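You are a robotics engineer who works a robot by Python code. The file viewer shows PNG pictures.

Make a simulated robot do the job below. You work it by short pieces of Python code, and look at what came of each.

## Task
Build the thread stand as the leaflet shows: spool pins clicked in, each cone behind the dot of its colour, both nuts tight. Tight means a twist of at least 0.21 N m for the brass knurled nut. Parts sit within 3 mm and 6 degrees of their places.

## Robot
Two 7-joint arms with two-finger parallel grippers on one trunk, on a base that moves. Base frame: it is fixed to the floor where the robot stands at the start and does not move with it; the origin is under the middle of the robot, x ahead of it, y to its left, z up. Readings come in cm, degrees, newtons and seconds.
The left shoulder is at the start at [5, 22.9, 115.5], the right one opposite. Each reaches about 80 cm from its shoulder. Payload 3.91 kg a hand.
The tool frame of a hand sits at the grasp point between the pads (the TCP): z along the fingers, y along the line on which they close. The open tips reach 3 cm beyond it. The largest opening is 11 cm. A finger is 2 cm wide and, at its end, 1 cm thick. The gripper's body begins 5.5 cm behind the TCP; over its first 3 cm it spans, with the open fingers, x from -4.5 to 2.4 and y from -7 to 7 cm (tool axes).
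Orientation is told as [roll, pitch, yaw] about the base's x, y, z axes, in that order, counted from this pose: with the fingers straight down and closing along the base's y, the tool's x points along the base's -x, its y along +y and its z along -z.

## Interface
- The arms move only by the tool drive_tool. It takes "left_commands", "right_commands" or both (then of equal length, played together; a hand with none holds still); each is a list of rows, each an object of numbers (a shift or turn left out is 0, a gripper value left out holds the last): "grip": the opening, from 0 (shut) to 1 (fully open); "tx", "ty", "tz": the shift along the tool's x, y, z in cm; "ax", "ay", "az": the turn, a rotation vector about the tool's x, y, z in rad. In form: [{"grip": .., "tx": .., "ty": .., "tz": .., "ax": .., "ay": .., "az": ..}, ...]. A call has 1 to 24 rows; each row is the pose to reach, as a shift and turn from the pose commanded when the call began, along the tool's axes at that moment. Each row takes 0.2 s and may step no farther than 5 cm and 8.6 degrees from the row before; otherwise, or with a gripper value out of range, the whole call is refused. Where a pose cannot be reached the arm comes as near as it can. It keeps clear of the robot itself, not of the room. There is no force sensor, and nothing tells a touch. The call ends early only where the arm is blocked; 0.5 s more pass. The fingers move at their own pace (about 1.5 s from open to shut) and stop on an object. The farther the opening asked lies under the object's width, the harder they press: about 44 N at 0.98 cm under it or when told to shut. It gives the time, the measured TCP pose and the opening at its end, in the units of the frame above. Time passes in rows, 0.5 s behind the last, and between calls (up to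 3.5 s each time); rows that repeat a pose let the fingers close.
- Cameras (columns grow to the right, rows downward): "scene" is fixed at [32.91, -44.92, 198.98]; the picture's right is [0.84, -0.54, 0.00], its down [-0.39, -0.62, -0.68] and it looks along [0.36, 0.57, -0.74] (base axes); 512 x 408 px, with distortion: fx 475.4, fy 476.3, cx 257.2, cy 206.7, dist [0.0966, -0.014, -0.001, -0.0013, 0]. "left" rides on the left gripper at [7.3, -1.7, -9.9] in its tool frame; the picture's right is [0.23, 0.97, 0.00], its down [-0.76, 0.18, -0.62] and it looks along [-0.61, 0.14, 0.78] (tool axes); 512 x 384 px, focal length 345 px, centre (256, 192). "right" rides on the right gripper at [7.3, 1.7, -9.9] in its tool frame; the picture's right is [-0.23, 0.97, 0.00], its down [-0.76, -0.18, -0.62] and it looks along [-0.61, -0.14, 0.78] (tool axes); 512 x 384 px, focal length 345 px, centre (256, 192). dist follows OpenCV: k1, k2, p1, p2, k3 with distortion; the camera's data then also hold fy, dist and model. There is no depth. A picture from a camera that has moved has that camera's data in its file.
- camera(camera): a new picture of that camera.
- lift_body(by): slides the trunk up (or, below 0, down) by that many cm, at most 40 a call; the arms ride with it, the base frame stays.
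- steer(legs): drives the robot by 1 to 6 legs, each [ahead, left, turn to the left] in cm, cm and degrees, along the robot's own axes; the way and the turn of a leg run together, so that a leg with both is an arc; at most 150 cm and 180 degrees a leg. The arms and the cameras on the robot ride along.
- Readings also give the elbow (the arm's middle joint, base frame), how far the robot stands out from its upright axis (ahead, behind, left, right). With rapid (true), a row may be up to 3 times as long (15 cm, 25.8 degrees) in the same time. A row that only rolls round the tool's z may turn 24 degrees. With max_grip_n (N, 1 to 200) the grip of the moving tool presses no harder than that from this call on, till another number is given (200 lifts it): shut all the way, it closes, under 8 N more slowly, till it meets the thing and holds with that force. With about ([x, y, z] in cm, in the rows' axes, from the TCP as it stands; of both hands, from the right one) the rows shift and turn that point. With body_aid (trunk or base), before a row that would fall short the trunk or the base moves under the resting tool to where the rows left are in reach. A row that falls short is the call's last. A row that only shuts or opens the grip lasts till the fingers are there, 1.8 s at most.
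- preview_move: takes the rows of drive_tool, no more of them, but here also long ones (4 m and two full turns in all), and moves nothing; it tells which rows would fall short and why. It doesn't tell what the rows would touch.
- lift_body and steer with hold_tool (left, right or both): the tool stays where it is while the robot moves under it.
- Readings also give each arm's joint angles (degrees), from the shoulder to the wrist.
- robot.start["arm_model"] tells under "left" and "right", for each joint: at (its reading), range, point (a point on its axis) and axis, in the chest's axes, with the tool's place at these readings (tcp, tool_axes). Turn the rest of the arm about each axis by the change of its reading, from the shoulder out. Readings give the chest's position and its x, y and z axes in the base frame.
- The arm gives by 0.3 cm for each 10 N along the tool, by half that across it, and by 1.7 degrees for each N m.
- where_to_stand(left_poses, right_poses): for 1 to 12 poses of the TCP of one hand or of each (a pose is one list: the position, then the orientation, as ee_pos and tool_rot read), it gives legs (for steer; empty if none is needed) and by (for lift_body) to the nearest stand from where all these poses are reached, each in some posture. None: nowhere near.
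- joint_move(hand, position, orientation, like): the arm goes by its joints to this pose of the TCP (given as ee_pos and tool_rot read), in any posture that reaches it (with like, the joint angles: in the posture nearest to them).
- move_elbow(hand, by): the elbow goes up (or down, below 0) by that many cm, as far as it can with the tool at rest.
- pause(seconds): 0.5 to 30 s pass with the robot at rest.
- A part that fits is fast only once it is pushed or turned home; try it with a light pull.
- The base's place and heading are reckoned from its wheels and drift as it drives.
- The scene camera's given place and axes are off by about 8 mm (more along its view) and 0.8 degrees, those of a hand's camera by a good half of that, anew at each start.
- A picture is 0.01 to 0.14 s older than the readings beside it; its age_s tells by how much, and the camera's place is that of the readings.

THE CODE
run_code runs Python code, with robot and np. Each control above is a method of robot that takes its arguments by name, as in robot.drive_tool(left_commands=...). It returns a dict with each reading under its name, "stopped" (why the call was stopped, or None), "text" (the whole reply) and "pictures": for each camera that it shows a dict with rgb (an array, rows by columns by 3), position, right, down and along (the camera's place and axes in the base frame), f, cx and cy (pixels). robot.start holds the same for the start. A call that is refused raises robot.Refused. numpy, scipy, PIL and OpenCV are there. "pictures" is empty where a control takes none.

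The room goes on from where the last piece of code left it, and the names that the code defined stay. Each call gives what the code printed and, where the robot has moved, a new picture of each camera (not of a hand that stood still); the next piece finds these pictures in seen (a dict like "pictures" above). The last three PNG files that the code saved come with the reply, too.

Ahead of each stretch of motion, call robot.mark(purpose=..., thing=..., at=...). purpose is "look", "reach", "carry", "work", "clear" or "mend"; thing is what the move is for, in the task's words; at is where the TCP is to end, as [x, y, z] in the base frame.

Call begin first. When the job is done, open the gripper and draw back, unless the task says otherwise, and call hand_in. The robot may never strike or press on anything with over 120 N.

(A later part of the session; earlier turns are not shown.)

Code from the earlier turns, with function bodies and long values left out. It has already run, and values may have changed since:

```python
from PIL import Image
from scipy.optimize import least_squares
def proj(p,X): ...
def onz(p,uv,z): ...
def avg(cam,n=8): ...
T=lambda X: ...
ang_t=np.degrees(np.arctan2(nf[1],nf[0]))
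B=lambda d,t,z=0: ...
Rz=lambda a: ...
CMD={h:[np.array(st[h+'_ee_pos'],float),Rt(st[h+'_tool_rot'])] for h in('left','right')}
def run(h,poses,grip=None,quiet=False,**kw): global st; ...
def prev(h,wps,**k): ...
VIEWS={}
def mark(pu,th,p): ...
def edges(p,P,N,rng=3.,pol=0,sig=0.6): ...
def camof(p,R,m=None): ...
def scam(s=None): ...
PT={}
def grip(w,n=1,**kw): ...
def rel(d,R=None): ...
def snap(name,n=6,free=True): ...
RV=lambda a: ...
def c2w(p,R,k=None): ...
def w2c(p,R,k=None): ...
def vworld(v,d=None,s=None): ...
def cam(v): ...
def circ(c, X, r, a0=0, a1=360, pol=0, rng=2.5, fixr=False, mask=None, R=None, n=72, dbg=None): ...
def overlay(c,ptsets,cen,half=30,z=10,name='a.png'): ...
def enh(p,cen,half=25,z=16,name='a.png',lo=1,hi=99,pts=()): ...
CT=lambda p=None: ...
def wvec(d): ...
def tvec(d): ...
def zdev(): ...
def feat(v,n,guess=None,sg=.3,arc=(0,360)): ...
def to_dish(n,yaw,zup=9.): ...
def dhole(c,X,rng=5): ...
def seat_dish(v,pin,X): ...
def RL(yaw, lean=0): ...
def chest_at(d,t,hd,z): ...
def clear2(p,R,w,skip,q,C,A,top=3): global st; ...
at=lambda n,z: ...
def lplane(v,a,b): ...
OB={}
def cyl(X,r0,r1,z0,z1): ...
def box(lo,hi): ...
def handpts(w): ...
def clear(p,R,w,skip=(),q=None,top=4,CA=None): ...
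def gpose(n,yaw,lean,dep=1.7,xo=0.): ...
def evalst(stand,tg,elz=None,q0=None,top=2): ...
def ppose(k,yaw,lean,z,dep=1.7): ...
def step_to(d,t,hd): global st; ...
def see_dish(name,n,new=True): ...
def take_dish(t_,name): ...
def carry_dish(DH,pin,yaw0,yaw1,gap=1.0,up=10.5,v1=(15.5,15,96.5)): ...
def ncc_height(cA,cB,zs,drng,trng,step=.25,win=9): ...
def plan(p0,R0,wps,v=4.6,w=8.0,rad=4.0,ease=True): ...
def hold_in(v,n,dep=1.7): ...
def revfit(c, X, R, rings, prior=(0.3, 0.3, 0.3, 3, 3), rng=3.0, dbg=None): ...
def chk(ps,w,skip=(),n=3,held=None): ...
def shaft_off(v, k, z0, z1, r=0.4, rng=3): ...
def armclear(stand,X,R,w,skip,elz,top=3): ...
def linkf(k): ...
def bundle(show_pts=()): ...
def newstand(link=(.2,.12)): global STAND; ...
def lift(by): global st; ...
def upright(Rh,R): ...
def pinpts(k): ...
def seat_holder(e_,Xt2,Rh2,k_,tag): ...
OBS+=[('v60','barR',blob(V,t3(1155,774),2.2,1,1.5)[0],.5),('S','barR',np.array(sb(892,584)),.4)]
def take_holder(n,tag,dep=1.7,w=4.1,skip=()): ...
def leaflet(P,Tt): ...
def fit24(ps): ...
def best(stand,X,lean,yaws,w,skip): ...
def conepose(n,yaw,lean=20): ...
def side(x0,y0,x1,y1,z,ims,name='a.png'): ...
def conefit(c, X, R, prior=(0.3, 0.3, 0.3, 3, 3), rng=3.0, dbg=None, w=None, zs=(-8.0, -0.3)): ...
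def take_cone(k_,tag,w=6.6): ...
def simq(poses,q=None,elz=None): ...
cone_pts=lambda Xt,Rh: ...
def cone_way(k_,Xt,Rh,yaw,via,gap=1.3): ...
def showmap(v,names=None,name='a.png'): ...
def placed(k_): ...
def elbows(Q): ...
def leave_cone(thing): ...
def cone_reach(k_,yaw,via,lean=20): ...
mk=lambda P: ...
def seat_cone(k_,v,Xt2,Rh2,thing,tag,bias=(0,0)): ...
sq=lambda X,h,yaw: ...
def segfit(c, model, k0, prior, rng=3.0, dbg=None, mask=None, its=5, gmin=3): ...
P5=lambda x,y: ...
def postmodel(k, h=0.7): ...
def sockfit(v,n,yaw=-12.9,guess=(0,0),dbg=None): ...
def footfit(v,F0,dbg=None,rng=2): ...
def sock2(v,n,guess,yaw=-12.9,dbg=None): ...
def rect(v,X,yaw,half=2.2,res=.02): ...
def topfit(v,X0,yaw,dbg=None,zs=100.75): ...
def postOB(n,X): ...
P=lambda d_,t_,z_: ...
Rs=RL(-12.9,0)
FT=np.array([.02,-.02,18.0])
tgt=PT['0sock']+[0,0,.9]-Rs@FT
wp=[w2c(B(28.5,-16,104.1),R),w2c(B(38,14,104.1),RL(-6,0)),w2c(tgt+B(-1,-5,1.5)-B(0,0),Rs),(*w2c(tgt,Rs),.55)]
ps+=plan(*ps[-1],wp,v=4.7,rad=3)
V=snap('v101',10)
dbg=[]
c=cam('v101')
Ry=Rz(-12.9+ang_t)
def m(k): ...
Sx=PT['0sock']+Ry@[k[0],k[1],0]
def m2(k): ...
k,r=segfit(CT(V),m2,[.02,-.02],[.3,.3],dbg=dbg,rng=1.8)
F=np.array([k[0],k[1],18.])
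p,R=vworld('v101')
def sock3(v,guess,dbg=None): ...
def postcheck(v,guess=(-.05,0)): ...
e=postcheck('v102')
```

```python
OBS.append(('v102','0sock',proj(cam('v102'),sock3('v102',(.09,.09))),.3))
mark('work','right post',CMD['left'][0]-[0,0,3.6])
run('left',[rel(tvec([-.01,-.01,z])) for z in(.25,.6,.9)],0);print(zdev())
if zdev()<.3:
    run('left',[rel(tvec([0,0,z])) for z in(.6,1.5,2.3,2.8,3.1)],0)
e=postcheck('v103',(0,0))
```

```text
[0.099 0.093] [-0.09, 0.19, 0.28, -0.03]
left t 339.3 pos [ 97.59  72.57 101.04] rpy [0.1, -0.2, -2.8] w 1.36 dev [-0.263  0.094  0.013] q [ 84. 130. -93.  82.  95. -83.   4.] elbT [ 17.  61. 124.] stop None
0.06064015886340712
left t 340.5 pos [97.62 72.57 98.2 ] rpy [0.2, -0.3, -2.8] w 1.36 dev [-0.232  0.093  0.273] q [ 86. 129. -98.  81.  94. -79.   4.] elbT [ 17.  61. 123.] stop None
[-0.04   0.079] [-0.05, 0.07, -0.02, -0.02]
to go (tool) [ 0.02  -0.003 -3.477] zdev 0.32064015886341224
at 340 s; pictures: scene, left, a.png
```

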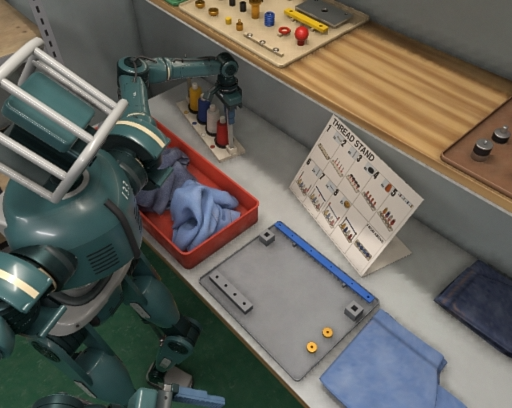

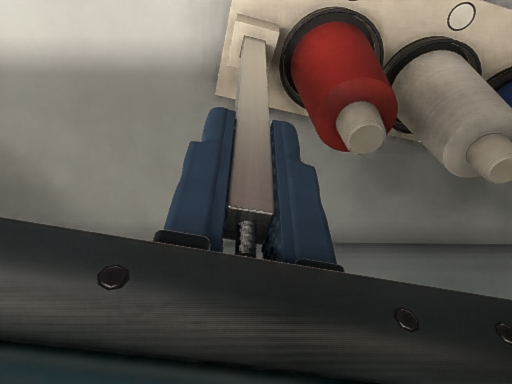

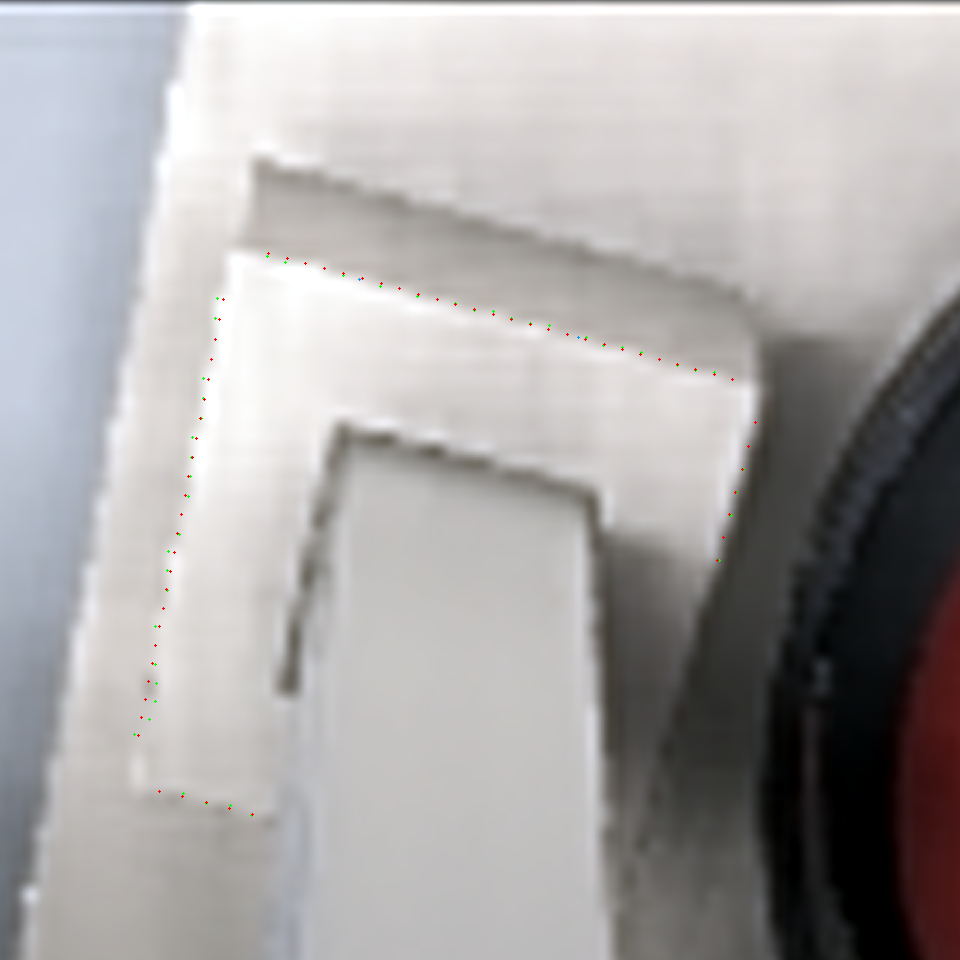

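```python
OBS.append(('v103','0sock',proj(cam('v103'),sock3('v103',(-.04,.08))),.3));feat('v103','0dw')
mark('clear','right post',CMD['left'][0]+[0,0,7.3])
ps=[rel([0,0,.25]),rel([0,0,.25])]+[rel([0,0,z]) for z in(1.2,3.5,5.8,7.0,7.3)]
run('left',ps,[0,3.6]+[4.]*5,max_grip_n=30)
V=snap('v104',10);c=cam('v104');OBS.append(('v104','0sock',proj(c,sock3('v104',(0,0))),.3));bundle(['0sock','0sockL']);c=cam('v104')
dbg=[];Sx=sock3('v104',(0,0),dbg);X,r,e,m=circ(c,at('0sock',102.85),.2,rng=4,dbg=dbg);print('tip',r,e,Rz(12.9-ang_t)@(X-Sx))
enh(V,(256,85),half=85,z=6,pts=dbg+[proj(c,sq(at('0sock',100.85),.7,-12.9))]);postOB('pR',PT['0sock'])
print(np.linalg.norm(PT['0sock']-PT['0sockL']),np.degrees(np.arctan2(*(T(PT['0sockL'])-T(PT['0sock']))[1::-1])))
```

```text
[-0.04   0.079] [-0.05, 0.07, -0.02, -0.02]
0dw T [44.348 69.117 81.54 ] r 0.939 res 0.10 n 62
left t 342.6 pos [ 97.61  72.56 105.3 ] rpy [0.0, -0.3, -2.9] w 3.95 dev [-0.242  0.083  0.073] q [ 81. 130. -85.  82.  96. -89.   4.] elbT [ 17.  61. 125.] stop None
[0.034 0.034] [-0.01, 0.05, 0.09, 0.02]
chi2 321 nobs 236 m [-0.152  0.323  0.166  0.13  -0.379 -0.448] big [('v58', 'topy', array([2.6, 0.9]))]
stand [ 0.228  0.398 -0.003  0.279] G [-0.026  0.047 -0.     0.025 -0.12   0.12 ]
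0sock [46.115 54.489 83.72 ] [0.033 0.036 0.054]
0sockL [54.106 89.195 83.717] [0.059 0.047 0.054]
[0.004 0.001] [-0.01, 0.04, 0.11, 0.01]
tip 0.2611287505347496 0.20494125564999155 [-0.052  0.019 19.13 ]
35.61330200406855 77.03399871656697
at 343 s; pictures: scene, left, a.png
```

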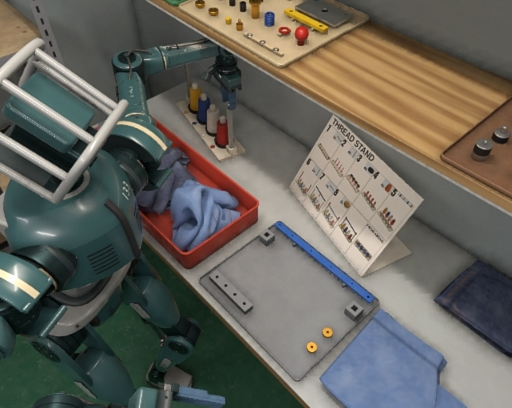

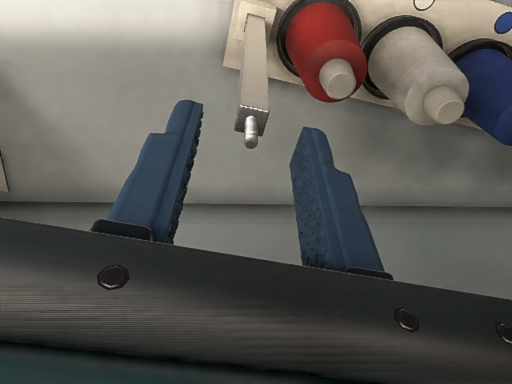

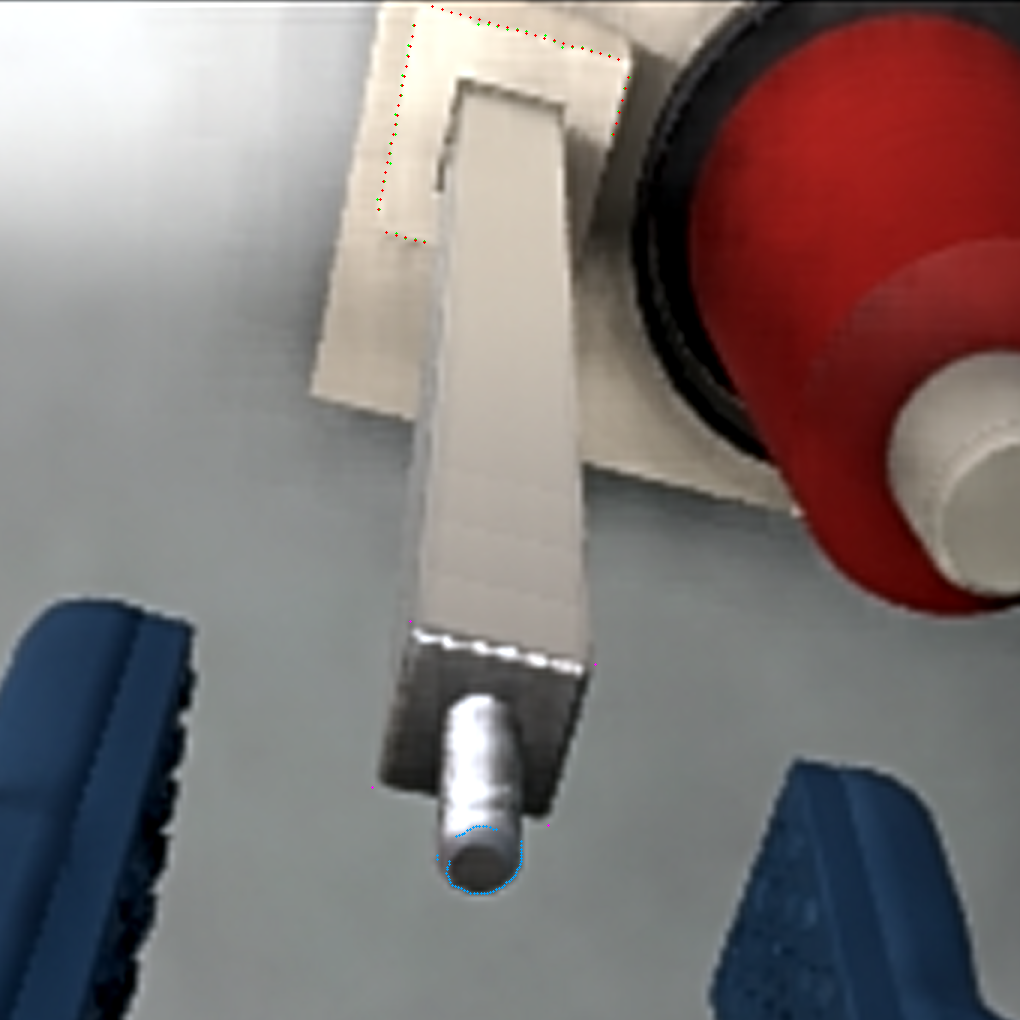

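```python
PT['studR']=at('0sock',102.85);PT['studL']=at('0sockL',102.85)
def lineov(v,segs,cen,half,z,name):
    c=cam(v);return enh(VIEWS[v],cen,half=half,z=z,name=name,pts=[proj(c,np.linspace(B(*a),B(*b),40)) for a,b in segs])
ims=[lineov('v100',[((32.4,-20.5,82.36),(32.47,0,82.36)),((34.6,-20.5,82.36),(34.67,0,82.36)),((32.4,-20.5,81.86),(32.47,0,81.86))],(330,130),45,8,None),
lineov('v100',[((32.4,-20.5,82.36),(32.47,0,82.36))],(215,105),45,8,None),
lineov('v81b',[((32.4,-20.5,82.36),(32.47,0,82.36)),((34.6,-20.5,82.36),(34.67,0,82.36)),((32.4,-20.5,81.86),(32.47,0,81.86))],(440,135),45,8,None),
lineov('v90',[((32.45,0,82.36),(32.52,17,82.36))],(265,110),45,8,None)]
Image.fromarray(np.vstack([np.hstack(ims[:2]),np.hstack(ims[2:])])).save('a.png')
```

```text
at 343 s; pictures: a.png
```

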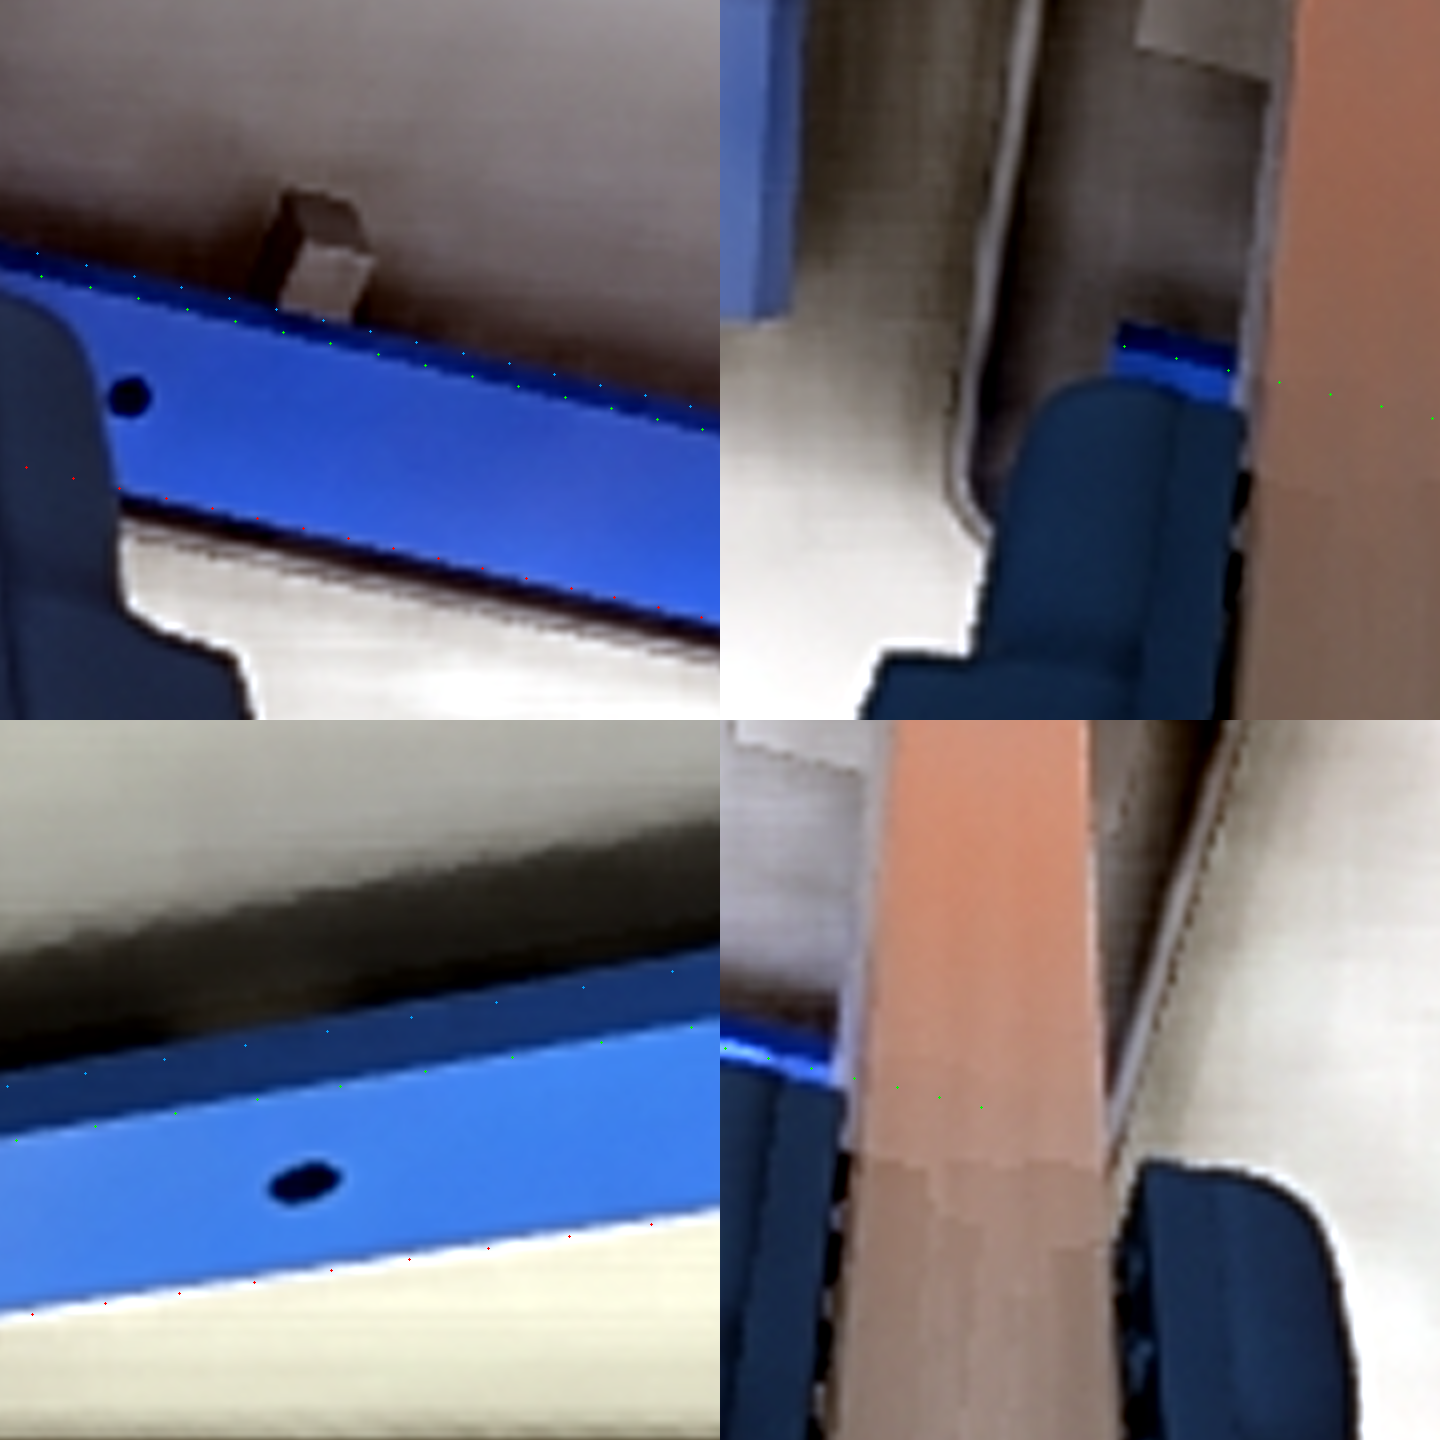

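```python
ims=[]
for z in(80.7,81.0,81.3):
    a,b=[T(onz(cam('v100'),u,z)) for u in((208.5,61.2),(200.3,115))];print(z,a,b)
    ims.append(np.linspace(B(4,a[1]+(a[1]-b[1])/(a[0]-b[0])*(4-a[0]),z),B(*b),60))
enh(VIEWS['v85b'],(110,120),half=50,z=8,name='a.png',pts=[proj(cam('v85b'),P) for P in ims])
enh(VIEWS['v69b'],(100,65),half=60,z=7,name='b.png',pts=[proj(cam('v69b'),P) for P in ims])
```

```text
80.7 [ 29.946 -22.033  80.7  ] [ 34.655 -22.016  80.7  ]
81.0 [ 29.841 -22.016  81.   ] [ 34.498 -21.999  81.   ]
81.3 [ 29.736 -21.999  81.3  ] [ 34.342 -21.982  81.3  ]
at 343 s; pictures: a.png, b.png
```

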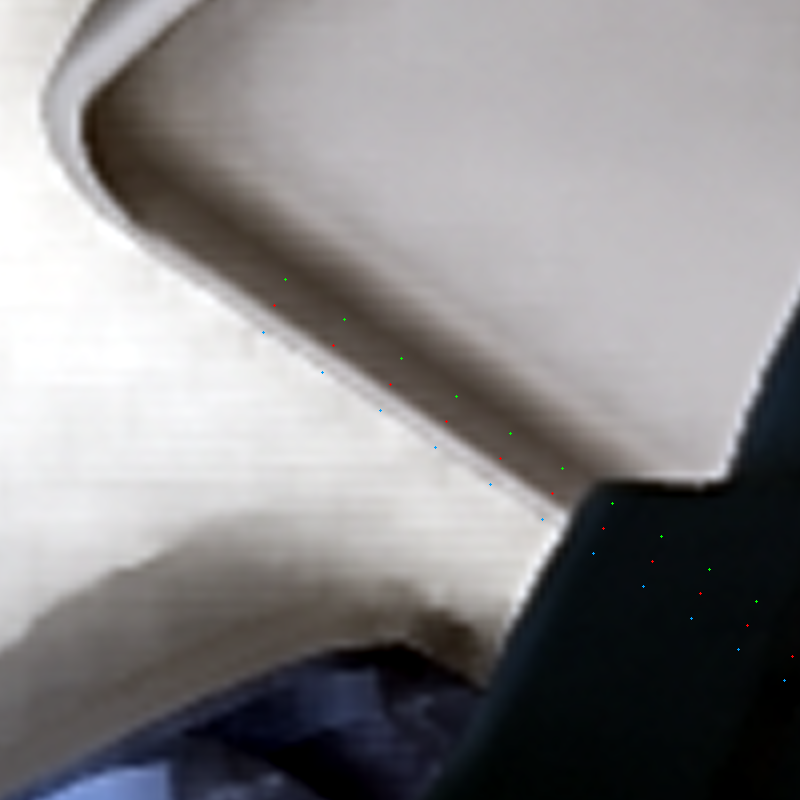

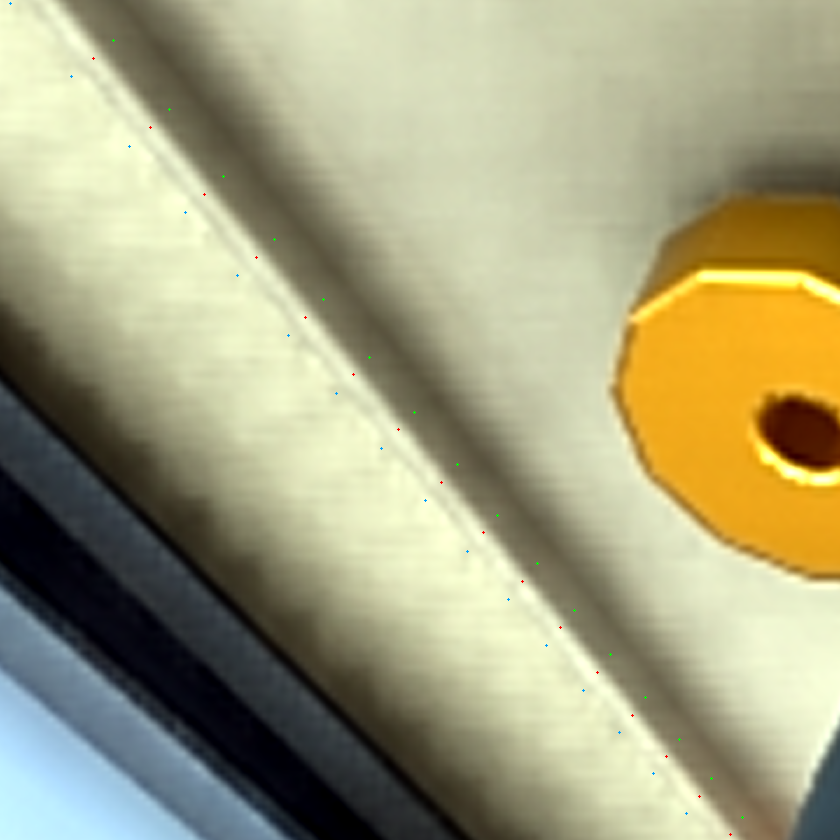

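```python
BC=(PT['barL']+PT['barR'])/2-[0,0,.3];byaw=np.degrees(np.arctan2(*(T(PT['barL'])-T(PT['barR']))[1::-1]));print(T(BC),byaw)
Rb=RL(byaw-180,-15);G=BC-Rb@[0,0,2.47];hov=G+[0,0,2.6]
p,R=c2w(*CMD['left'])
wp=[w2c(p+B(-5,0,0)-B(0,0),R),w2c(B(36,28,101),RL(-50,-4)),w2c(hov+B(-.3,3,5)-B(0,0),Rb),(*w2c(hov,Rb),.6)]
ps=plan(*CMD['left'],wp,rad=3);Q=chk(ps,4.,n=5);prev('left',wp+[w2c(G,Rb)]);print(np.array(elbows(Q[::3])).tolist(),T(G))
MID=(PT['studL']+PT['studR'])/2;Rq=RL(77.05-180,-15)
for z in(103.6,101.15):print(armclear((-21.4,28.9,-65.4,122),np.array([*MID[:2],z])-Rq@[0,0,2.47],Rq,2.2,[],120,3))
```

```text
[33.57  -1.407 82.058] 89.82568284725221
18 rows; end q [ 73.  43. -91.  62.  84. -88.  -5.] maxj4 115 min room [((1.3, 'fing', 'bar'), 17), ((1.6, 'fing', 'bar'), 16), ((1.6, 'fing', 'pR'), 0), ((2.5, 'fing', 'bar'), 15), ((2.9, 'fing', 'pR'), 1)]
19 rows
every row is in reach
[[15.0, 62.0, 125.0], [16.0, 61.0, 125.0], [23.0, 56.0, 124.0], [31.0, 45.0, 121.0], [32.0, 30.0, 118.0], [30.0, 22.0, 115.0]] [33.568 -2.046 84.444]
([(4.7, 'wrist', 'shelf'), (5.1, 'fore', 'shelf'), (5.2, 'fore', 'strip')], array([  98.,  122.,  -81.,   47.,   62.,  -92., -116.]), np.float64(0.0))
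([(6.9, 'fore', 'strip'), (7.2, 'wrist', 'shelf'), (7.5, 'fore', 'shelf')], array([  97.,  123.,  -87.,   47.,   68.,  -88., -114.]), np.float64(0.0))
at 343 s; pictures: scene
```

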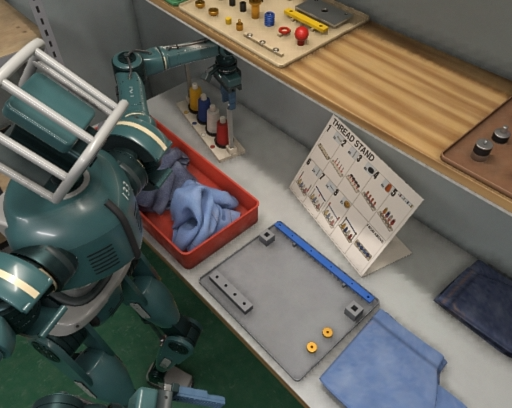

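```python
mark('reach','bar',w2c(G,Rb)[0]);run('left',ps,3.8)
V=snap('v105',8);c=cam('v105');showmap('v105',['b1','b2','b3','b4','barL','barR'])
```

```text
left t 346.4 pos [95.04 14.79 86.99] rpy [-0.1, 15.0, -80.5] w 3.85 dev [-0.136  0.082 -0.041] q [ 73.  43. -92.  62.  84. -87.  -5.] elbT [ 29.  21. 115.] stop None
b2 [268.   40.7]
b3 [231.2 205.9]
b4 [205.5 321.6]
at 346 s; pictures: scene, left, a.png
```

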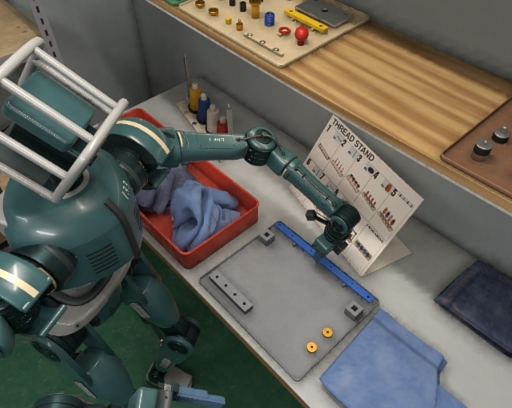

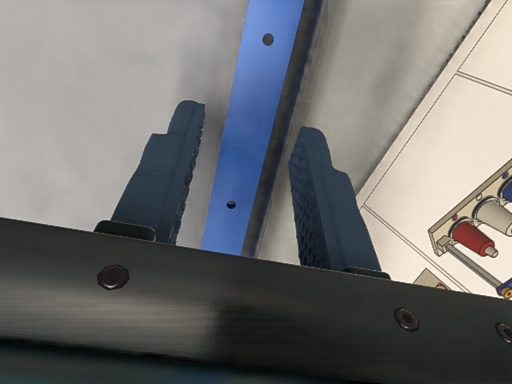

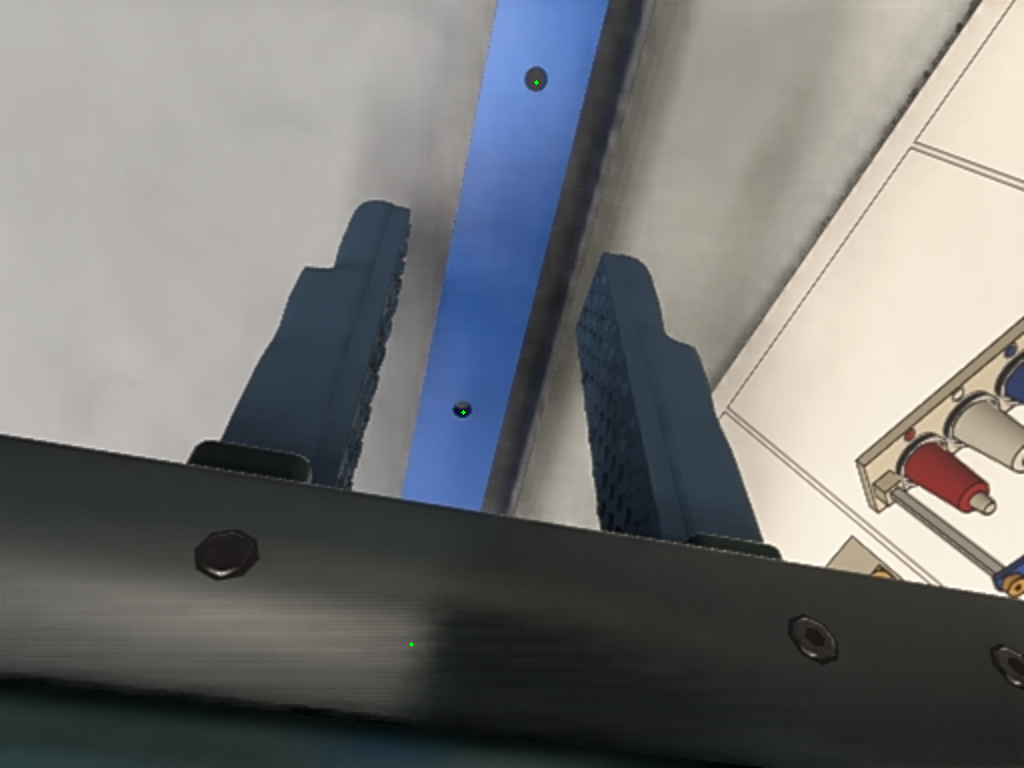

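```python
def barfit(V,X,Rr,prior=(.3,.3,.3,1,1,1),dbg=None,w=None,rng=3.,xs=((-4.6,-2.4),(1.8,4.9)),holes=(4,-4)):
    # X: centre of the top face; Rr: bar axes (x along, to the camera side; z up) in the tool frame
    c=CT(V);L=[];Tg=[]
    for a,b in xs:
        for s in(-1,1):
            x=np.arange(a,b,.08);L.append(np.stack([x,0*x+s,0*x],1));Tg.append(np.tile([1.,0,0],(len(x),1)))
    ne=sum(map(len,L));th=np.radians(np.arange(0,360,10.));Cn=[]
    for hx in holes:
        L.append(np.stack([np.cos(th),np.sin(th),0*th],1));Tg.append(np.stack([-np.sin(th),np.cos(th),0*th],1));Cn.append(np.tile([hx,0,0],(36,1)))
    L,Tg,Cn=np.vstack(L),np.vstack(Tg),np.vstack(Cn)
    def pr(k,e=0):
        Q=L.copy();Q[:ne,1]*=k[6];Q[ne:]=Cn+k[7]*Q[ne:];return proj(c,X+k[:3]+(Q+e*Tg)@(Rr@RV(k[3:6])).T)
    k0=np.array([0,0,0,0,0,0,1.09,.22]);k=k0.copy()
    for it in range(5):
        P=pr(k);Tn=pr(k,1e-3)-P;N=np.stack([Tn[:,1],-Tn[:,0]],1);N/=np.linalg.norm(N,axis=1)[:,None]
        E,g=edges(c,P,N,rng if it<3 else 1.5);ok=(g>3)&(P[:,1]>4)&(P[:,1]<216+P[:,0]*.158-4)
        s=least_squares(lambda k:np.concatenate([((pr(k)-E)*N).sum(1)[ok]/.5,(k-k0)/np.array([*prior,.02,.03])]),k,loss='soft_l1',f_scale=.5);k=s.x
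    if dbg is not None:dbg+=[E[ok],pr(k)]
    return X+k[:3],Rr@RV(k[3:6]),k,np.median(np.abs(s.fun[:-8]))*.5
p,R=vworld('v105');dbg=[];Rbar=Rz(byaw+ang_t)
Xb,Rr,k,e=barfit(V,R.T@(BC+[0,0,.3]-p),R.T@Rbar,prior=(.3,.3,.05,.1,.1,1),dbg=dbg,xs=((-5.5,5.5),));print(k,e)
overlay(CT(V),dbg,(256,130),half=130,z=4)
t_=Xb-.3*Rr[:,2]-[0,0,2.47];dW=R@t_;dyaw=np.degrees(np.arctan2((R@Rr[:,0])[1],(R@Rr[:,0])[0]))-np.degrees(np.arctan2(R[1,0],R[0,0]));print(dW,dyaw)
```

```text
[ 0.01  -0.008  0.058  0.001  0.001 -0.042  1.106  0.237] 0.07718769129951589
[ 0.07  -0.068 -2.644] 0.25601108977629394
at 346 s; pictures: a.png
```

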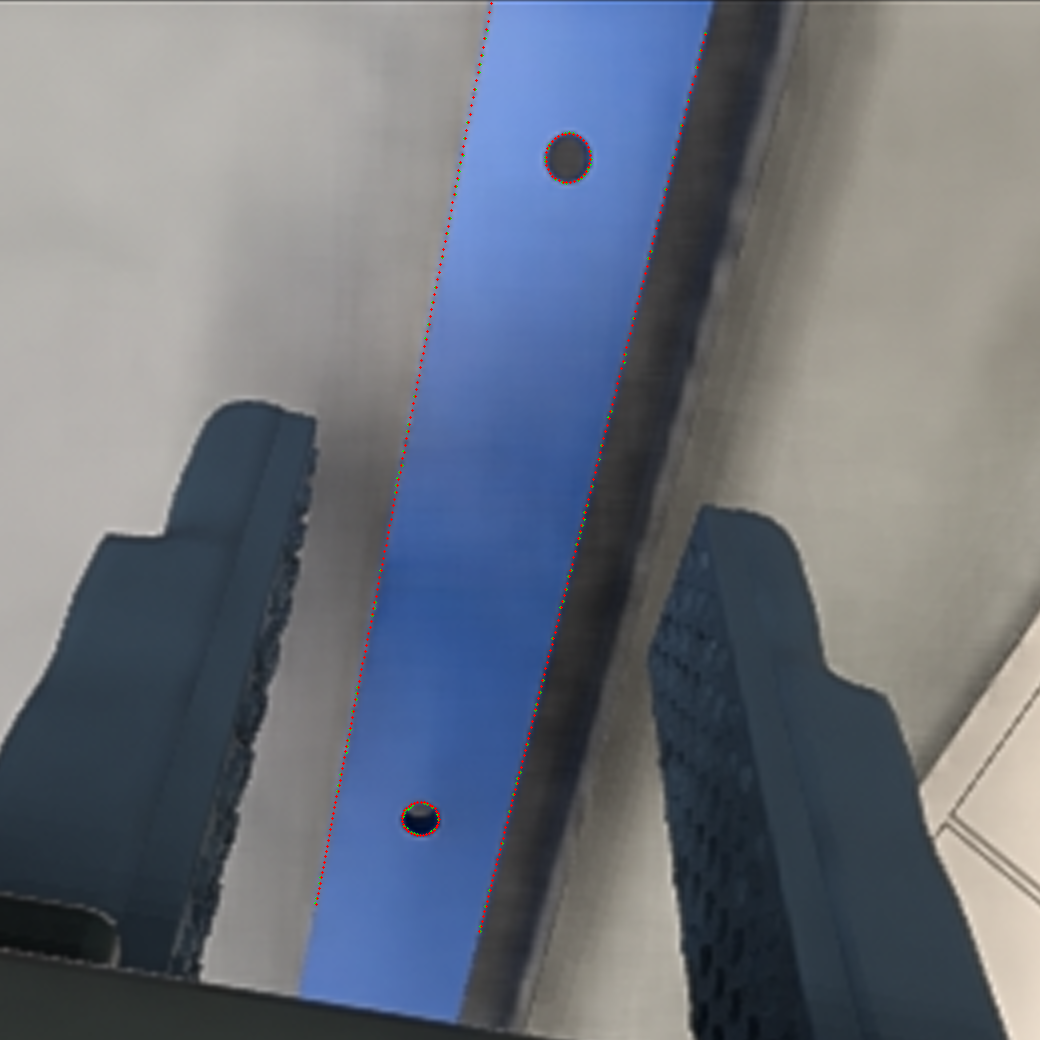

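```python
d=wvec([.07,-.068,0]);R1=Rz(.25)@CMD['left'][1]
run('left',[rel(d-[0,0,z],R1) for z in(.8,1.9,2.45,2.6)],[3.6,3.3,3.2,3.2])
grip(0,max_grip_n=45)
V=snap('v106',8,free=False);p,R=vworld('v106');dbg=[]
Xb,Rr,k,e=barfit(V,R.T@(BC+[0,0,.3]-p),R.T@Rbar,prior=(.3,.3,.2,.3,.3,1),dbg=dbg,xs=((2.2,5.5),(-5,-1.8)));print(Xb,k,e,zdev())
overlay(CT(V),dbg,(256,130),half=130,z=4)
```

```text
left t 347.8 pos [95.28 14.7  84.49] rpy [0.0, 15.0, -80.0] w 3.18 dev [0.035 0.061 0.059] q [ 70.  41. -92.  58.  83. -85.  -6.] elbT [ 29.  20. 113.] stop None
left t 348.4 pos [95.28 14.7  84.51] rpy [0.0, 15.0, -80.0] w 2.14 dev [0.035 0.061 0.079] q [ 70.  41. -92.  58.  83. -85.  -6.] elbT [ 29.  20. 113.] stop None
[0.031 0.007 2.224] [-0.012 -0.005  0.005 -0.039 -0.202  0.024  1.103  0.238] 0.08238165237905003 0.06319297267830848
at 348 s; pictures: scene, left, a.png
```

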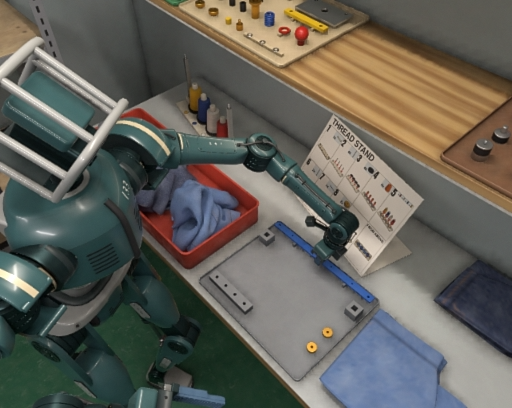

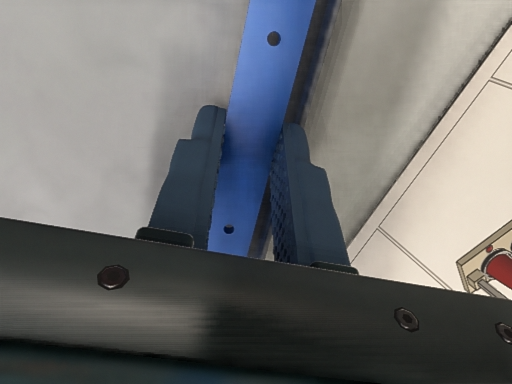

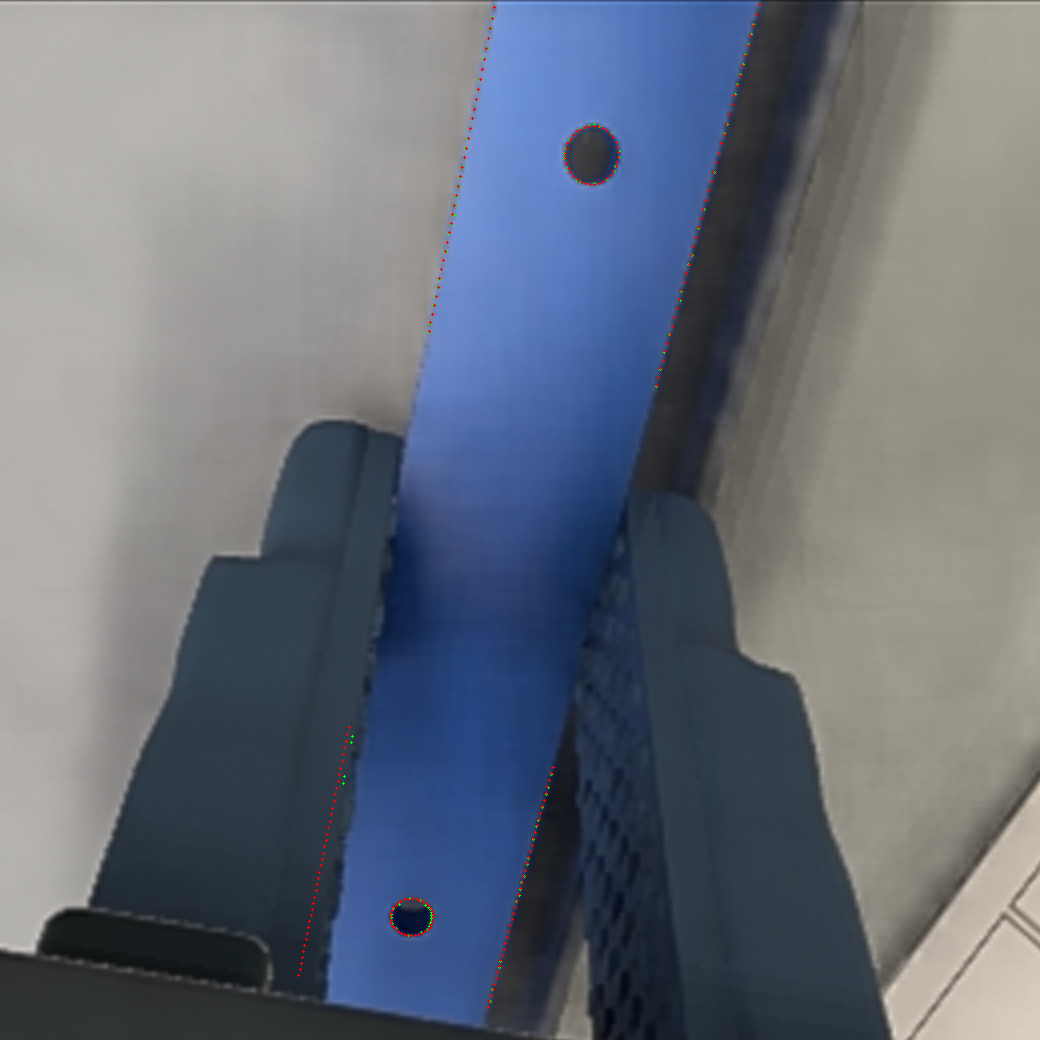

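```python
OB.pop('bar');Rr0=Rr.copy();Xb0=Xb.copy();Rlev=R.T@Rbar
held=np.array([Xb+Rlev@[x,y,-.6] for x in np.linspace(-19,19,39) for y in(-1.1,0,1.1)])
pyaw=np.degrees(np.arctan2(*(T(PT['studL'])-T(PT['studR']))[1::-1]));Rq=Rz(pyaw+ang_t)@Rlev.T;MID=(PT['studL']+PT['studR'])/2
tgt=MID+[0,0,.9+.6]-Rq@Xb;p,R=c2w(*CMD['left']);print(T(tgt),pyaw)
front=Rz(pyaw+ang_t)@[0,1,0];print(T(front+B(0,0,0)))
wp=[(*w2c(p+[0,0,3],R),.6),w2c(B(34,-1,96),R),w2c(B(35.5,18,106.3),RL(-96,-15)),w2c(B(40.5,52,107),Rq),w2c(tgt+5*front+[0,0,.3],Rq),(*w2c(tgt,Rq),.5)]
ps=plan(*CMD['left'],wp,v=4.9,rad=3.5);Q=chk(ps,2.2,held=held,n=6);prev('left',wp+[w2c(tgt-[0,0,3.2],Rq)]);print(np.array(elbows(Q[::3])).tolist())
c=camof(tgt,Rq)
for n in PT:
    if n.startswith(('0d','0so','0c','stud')):
        u=proj(c,PT[n])
        if 0<u[0]<512 and -30<u[1]<384:print(n,u.round(1))
```

```text
[ 49.97   71.252 106.49 ] 77.03399871656697
[-0.975  0.224  0.   ]
23 rows; end q [  87.  123.  -84.   47.   75.  -88. -113.] maxj4 115 min room [((0.9, 'held', 'pL_t'), 21), ((0.9, 'held', 'pL_t'), 22), ((1.0, 'held', 'pL_t'), 20), ((2.0, 'held', 'pL_t'), 19), ((2.7, 'wrist', 'strip'), 12), ((2.7, 'wrist', 'strip'), 13)]
25 rows
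every row is in reach
[[29.0, 21.0, 114.0], [32.0, 26.0, 119.0], [32.0, 39.0, 122.0], [27.0, 52.0, 122.0], [18.0, 60.0, 122.0], [13.0, 63.0, 123.0], [15.0, 62.0, 123.0], [20.0, 59.0, 123.0]]
0c3 [243.9 250.2]
0c4 [154.9 235.4]
0dr [173.5 178.4]
0dw [184.3 107.8]
0sock [207.4 239.9]
0so0 [217.8 252.6]
0so1 [192.3 248.7]
0so2 [196.7 226.7]
0so3 [222.6 231.1]
0db [197.1  23.5]
at 348 s; pictures: scene
```

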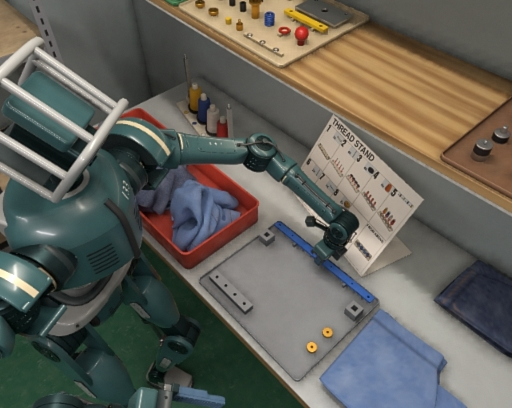

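```python
tgt=MID+[0,0,1.3+.6]-Rq@Xb
wp=[(*w2c(p+[0,0,3],R),.6),w2c(B(34,-1,96),R),w2c(B(35.5,18,105.5),RL(-96,-15)),w2c(B(40.3,52,106.7),Rq),w2c(tgt+5*front+[0,0,.1],Rq),(*w2c(tgt,Rq),.45)]
ps=plan(*CMD['left'],wp,v=4.9,rad=3.5);Q=chk(ps,2.2,held=held,n=4)
mark('carry','bar',tgt-[0,0,3.3]);run('left',ps,0)
V=snap('v107',10);dbg=[]
Xb,Rr,k,e=barfit(V,Xb0,Rr0,prior=(.3,.3,.2,.3,1,1),dbg=dbg,xs=((2.2,5.5),));print(Xb,k,e)
showmap('v107',['0db','0dw','0dr','0sock','0c3','0c4'])
```

```text
23 rows; end q [  85.  123.  -83.   47.   76.  -88. -113.] maxj4 116 min room [((1.3, 'held', 'pL_t'), 20), ((1.3, 'held', 'pL_t'), 21), ((1.3, 'held', 'pL_t'), 22), ((1.9, 'held', 'pL_t'), 19)]
left t 353.4 pos [ 98.59  89.78 106.86] rpy [0.2, 15.0, -92.6] w 2.13 dev [-0.219  0.039  0.024] q [  81.  124.  -85.   48.   82.  -85. -112.] elbT [ 20.  59. 124.] stop None
[ 0.012 -0.001  2.239] [-0.019 -0.008  0.015 -0.07   0.118  0.012  1.104  0.225] 0.16002343375214506
0db [196.3  24.2]
0dw [183.4 107.5]
0dr [172.6 177.6]
0sock [206.1 238.6]
0c3 [242.3 248.9]
0c4 [154.  234.1]
at 353 s; pictures: scene, left, a.png
```

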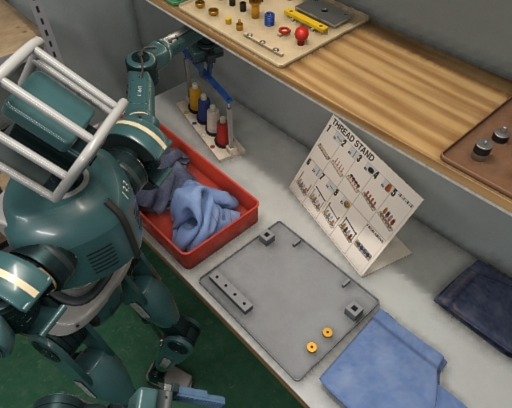

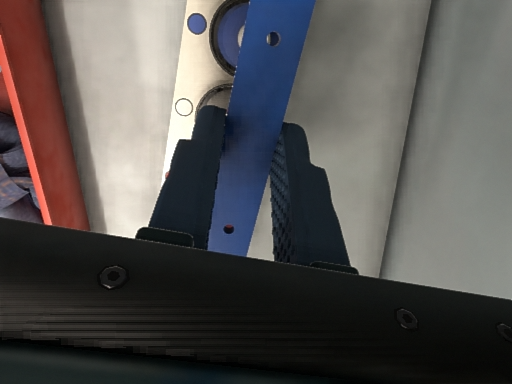

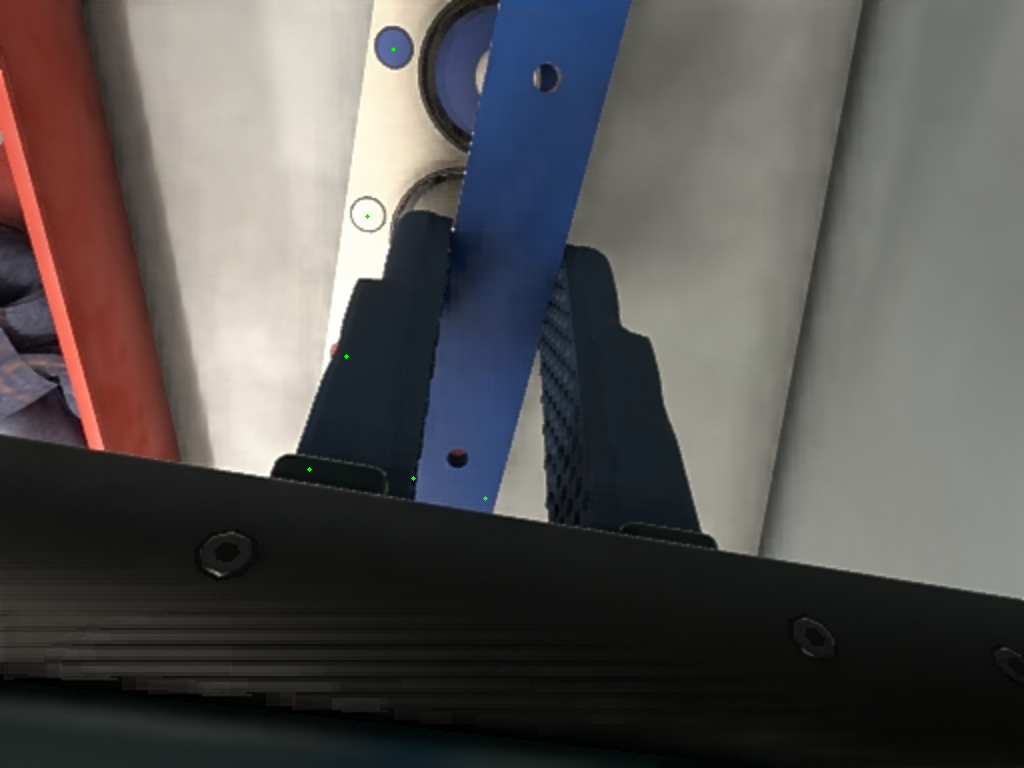

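```python
AXU=(PT['studL']-PT['studR']);AXU/=np.linalg.norm(AXU);AXF=np.array([-AXU[1],AXU[0],0])
def barstate(v,Xb,Rr,verbose=True):
    V=VIEWS[v];c=cam(v);p,R=vworld(v);uv={}
    for n in('0db','0dw'):
        X,r,e,m=circ(c,PT[n],.93 if n=='0db' else .95,pol=(1 if n=='0db' else -1),rng=1.6);uv[n]=proj(c,X)
        X2,r2,e2,m=circ(c,X,1.04,pol=1,rng=1.2)
        if verbose:print(n,X-PT[n],round(r,3),round(e,2),'|',X2-PT[n],round(r2,3),round(e2,2))
        uv[n]=proj(c,(X+X2)/2)
    m0=(PT['0db']+PT['0dw'])/2;s=np.linspace(-10.5,5.5,80);P=proj(c,m0+s[:,None]*AXU+1.42*AXF);t=P[-1]-P[0];t/=np.linalg.norm(t);N=np.tile([-t[1],t[0]],(80,1))
    E,g=edges(c,P,N,3.);ok=(g>3)&(P[:,1]>4)&(P[:,1]<165);W_=np.array([onz(c,u,m0[2]) for u in E[ok]])-m0
    k=least_squares(lambda k:W_@AXF-k[0]-k[1]*(W_@AXU),[1.4,0],loss='soft_l1',f_scale=.02).x
    Wd=[onz(c,uv[n],PT[n][2]) for n in('0db','0dw')];sh=np.mean(Wd,0)-m0;dd=Wd[0]-Wd[1];ya_d=np.degrees(dd@AXF/(dd@AXU));ya_e=np.degrees(k[1])
    if verbose:print('shift',sh,'yaw dots',ya_d,'(map',np.degrees((PT['0db']-PT['0dw'])@AXF/8),') edge',ya_e,'off',k[0],ok.sum(),'spacing',np.linalg.norm(dd))
    ya=.5*ya_d+.5*ya_e;out=[]
    for s_,n in((1,'studL'),(-1,'studR')):
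        S_=m0+sh+Rz(ya)@(PT[n]-m0);H=p+R@(Xb+Rr@[s_*17.81,0,-.6]);e=S_-H;out.append([e@AXU,e@AXF,e[2]])
    print('stud - hole (along, front, z): L',np.round(out[0],3),'R',np.round(out[1],3));return np.array(out),E[ok]
o,E=barstate('v107',Xb,Rr)
S1=avg('scene',16);cs=scam();cs['rgb']=S1['rgb'];p,R=vworld('v107')
box_=lambda s:np.array([p+R@(Xb+Rr@[s*x,y,z]) for x,y,z in((19,1.1,0),(19,-1.1,0),(19,1.1,-.6),(19,-1.1,-.6),(17.81,0,0))])
ims=[enh(cs,tuple(proj(cs,PT[n])),half=14,z=18,name=None,pts=[proj(cs,box_(s)),proj(cs,PT[n]),proj(cs,sq(PT[n]-[0,0,2],.7,-12.9))]) for s,n in((1,'studL'),(-1,'studR'))]
Image.fromarray(np.hstack(ims)).save('a.png');enh(V,(200,85),half=85,z=6,name='b.png',pts=[E])
```

```text
0db [0.066 0.036 0.   ] 0.929 0.07 | [0.066 0.036 0.   ] 0.929 0.08
0dw [0.06  0.021 0.   ] 0.771 0.06 | [0.068 0.031 0.   ] 0.958 0.09
shift [0.065 0.031 0.   ] yaw dots -0.008550654370852012 (map -0.0024432122896229087 ) edge 0.07405215928353116 off 1.1602484121626142 39 spacing 8.010956413967497
stud - hole (along, front, z): L [-0.04  -0.087 -1.287] R [-0.033  0.015 -1.229]
at 353 s; pictures: a.png, b.png
```

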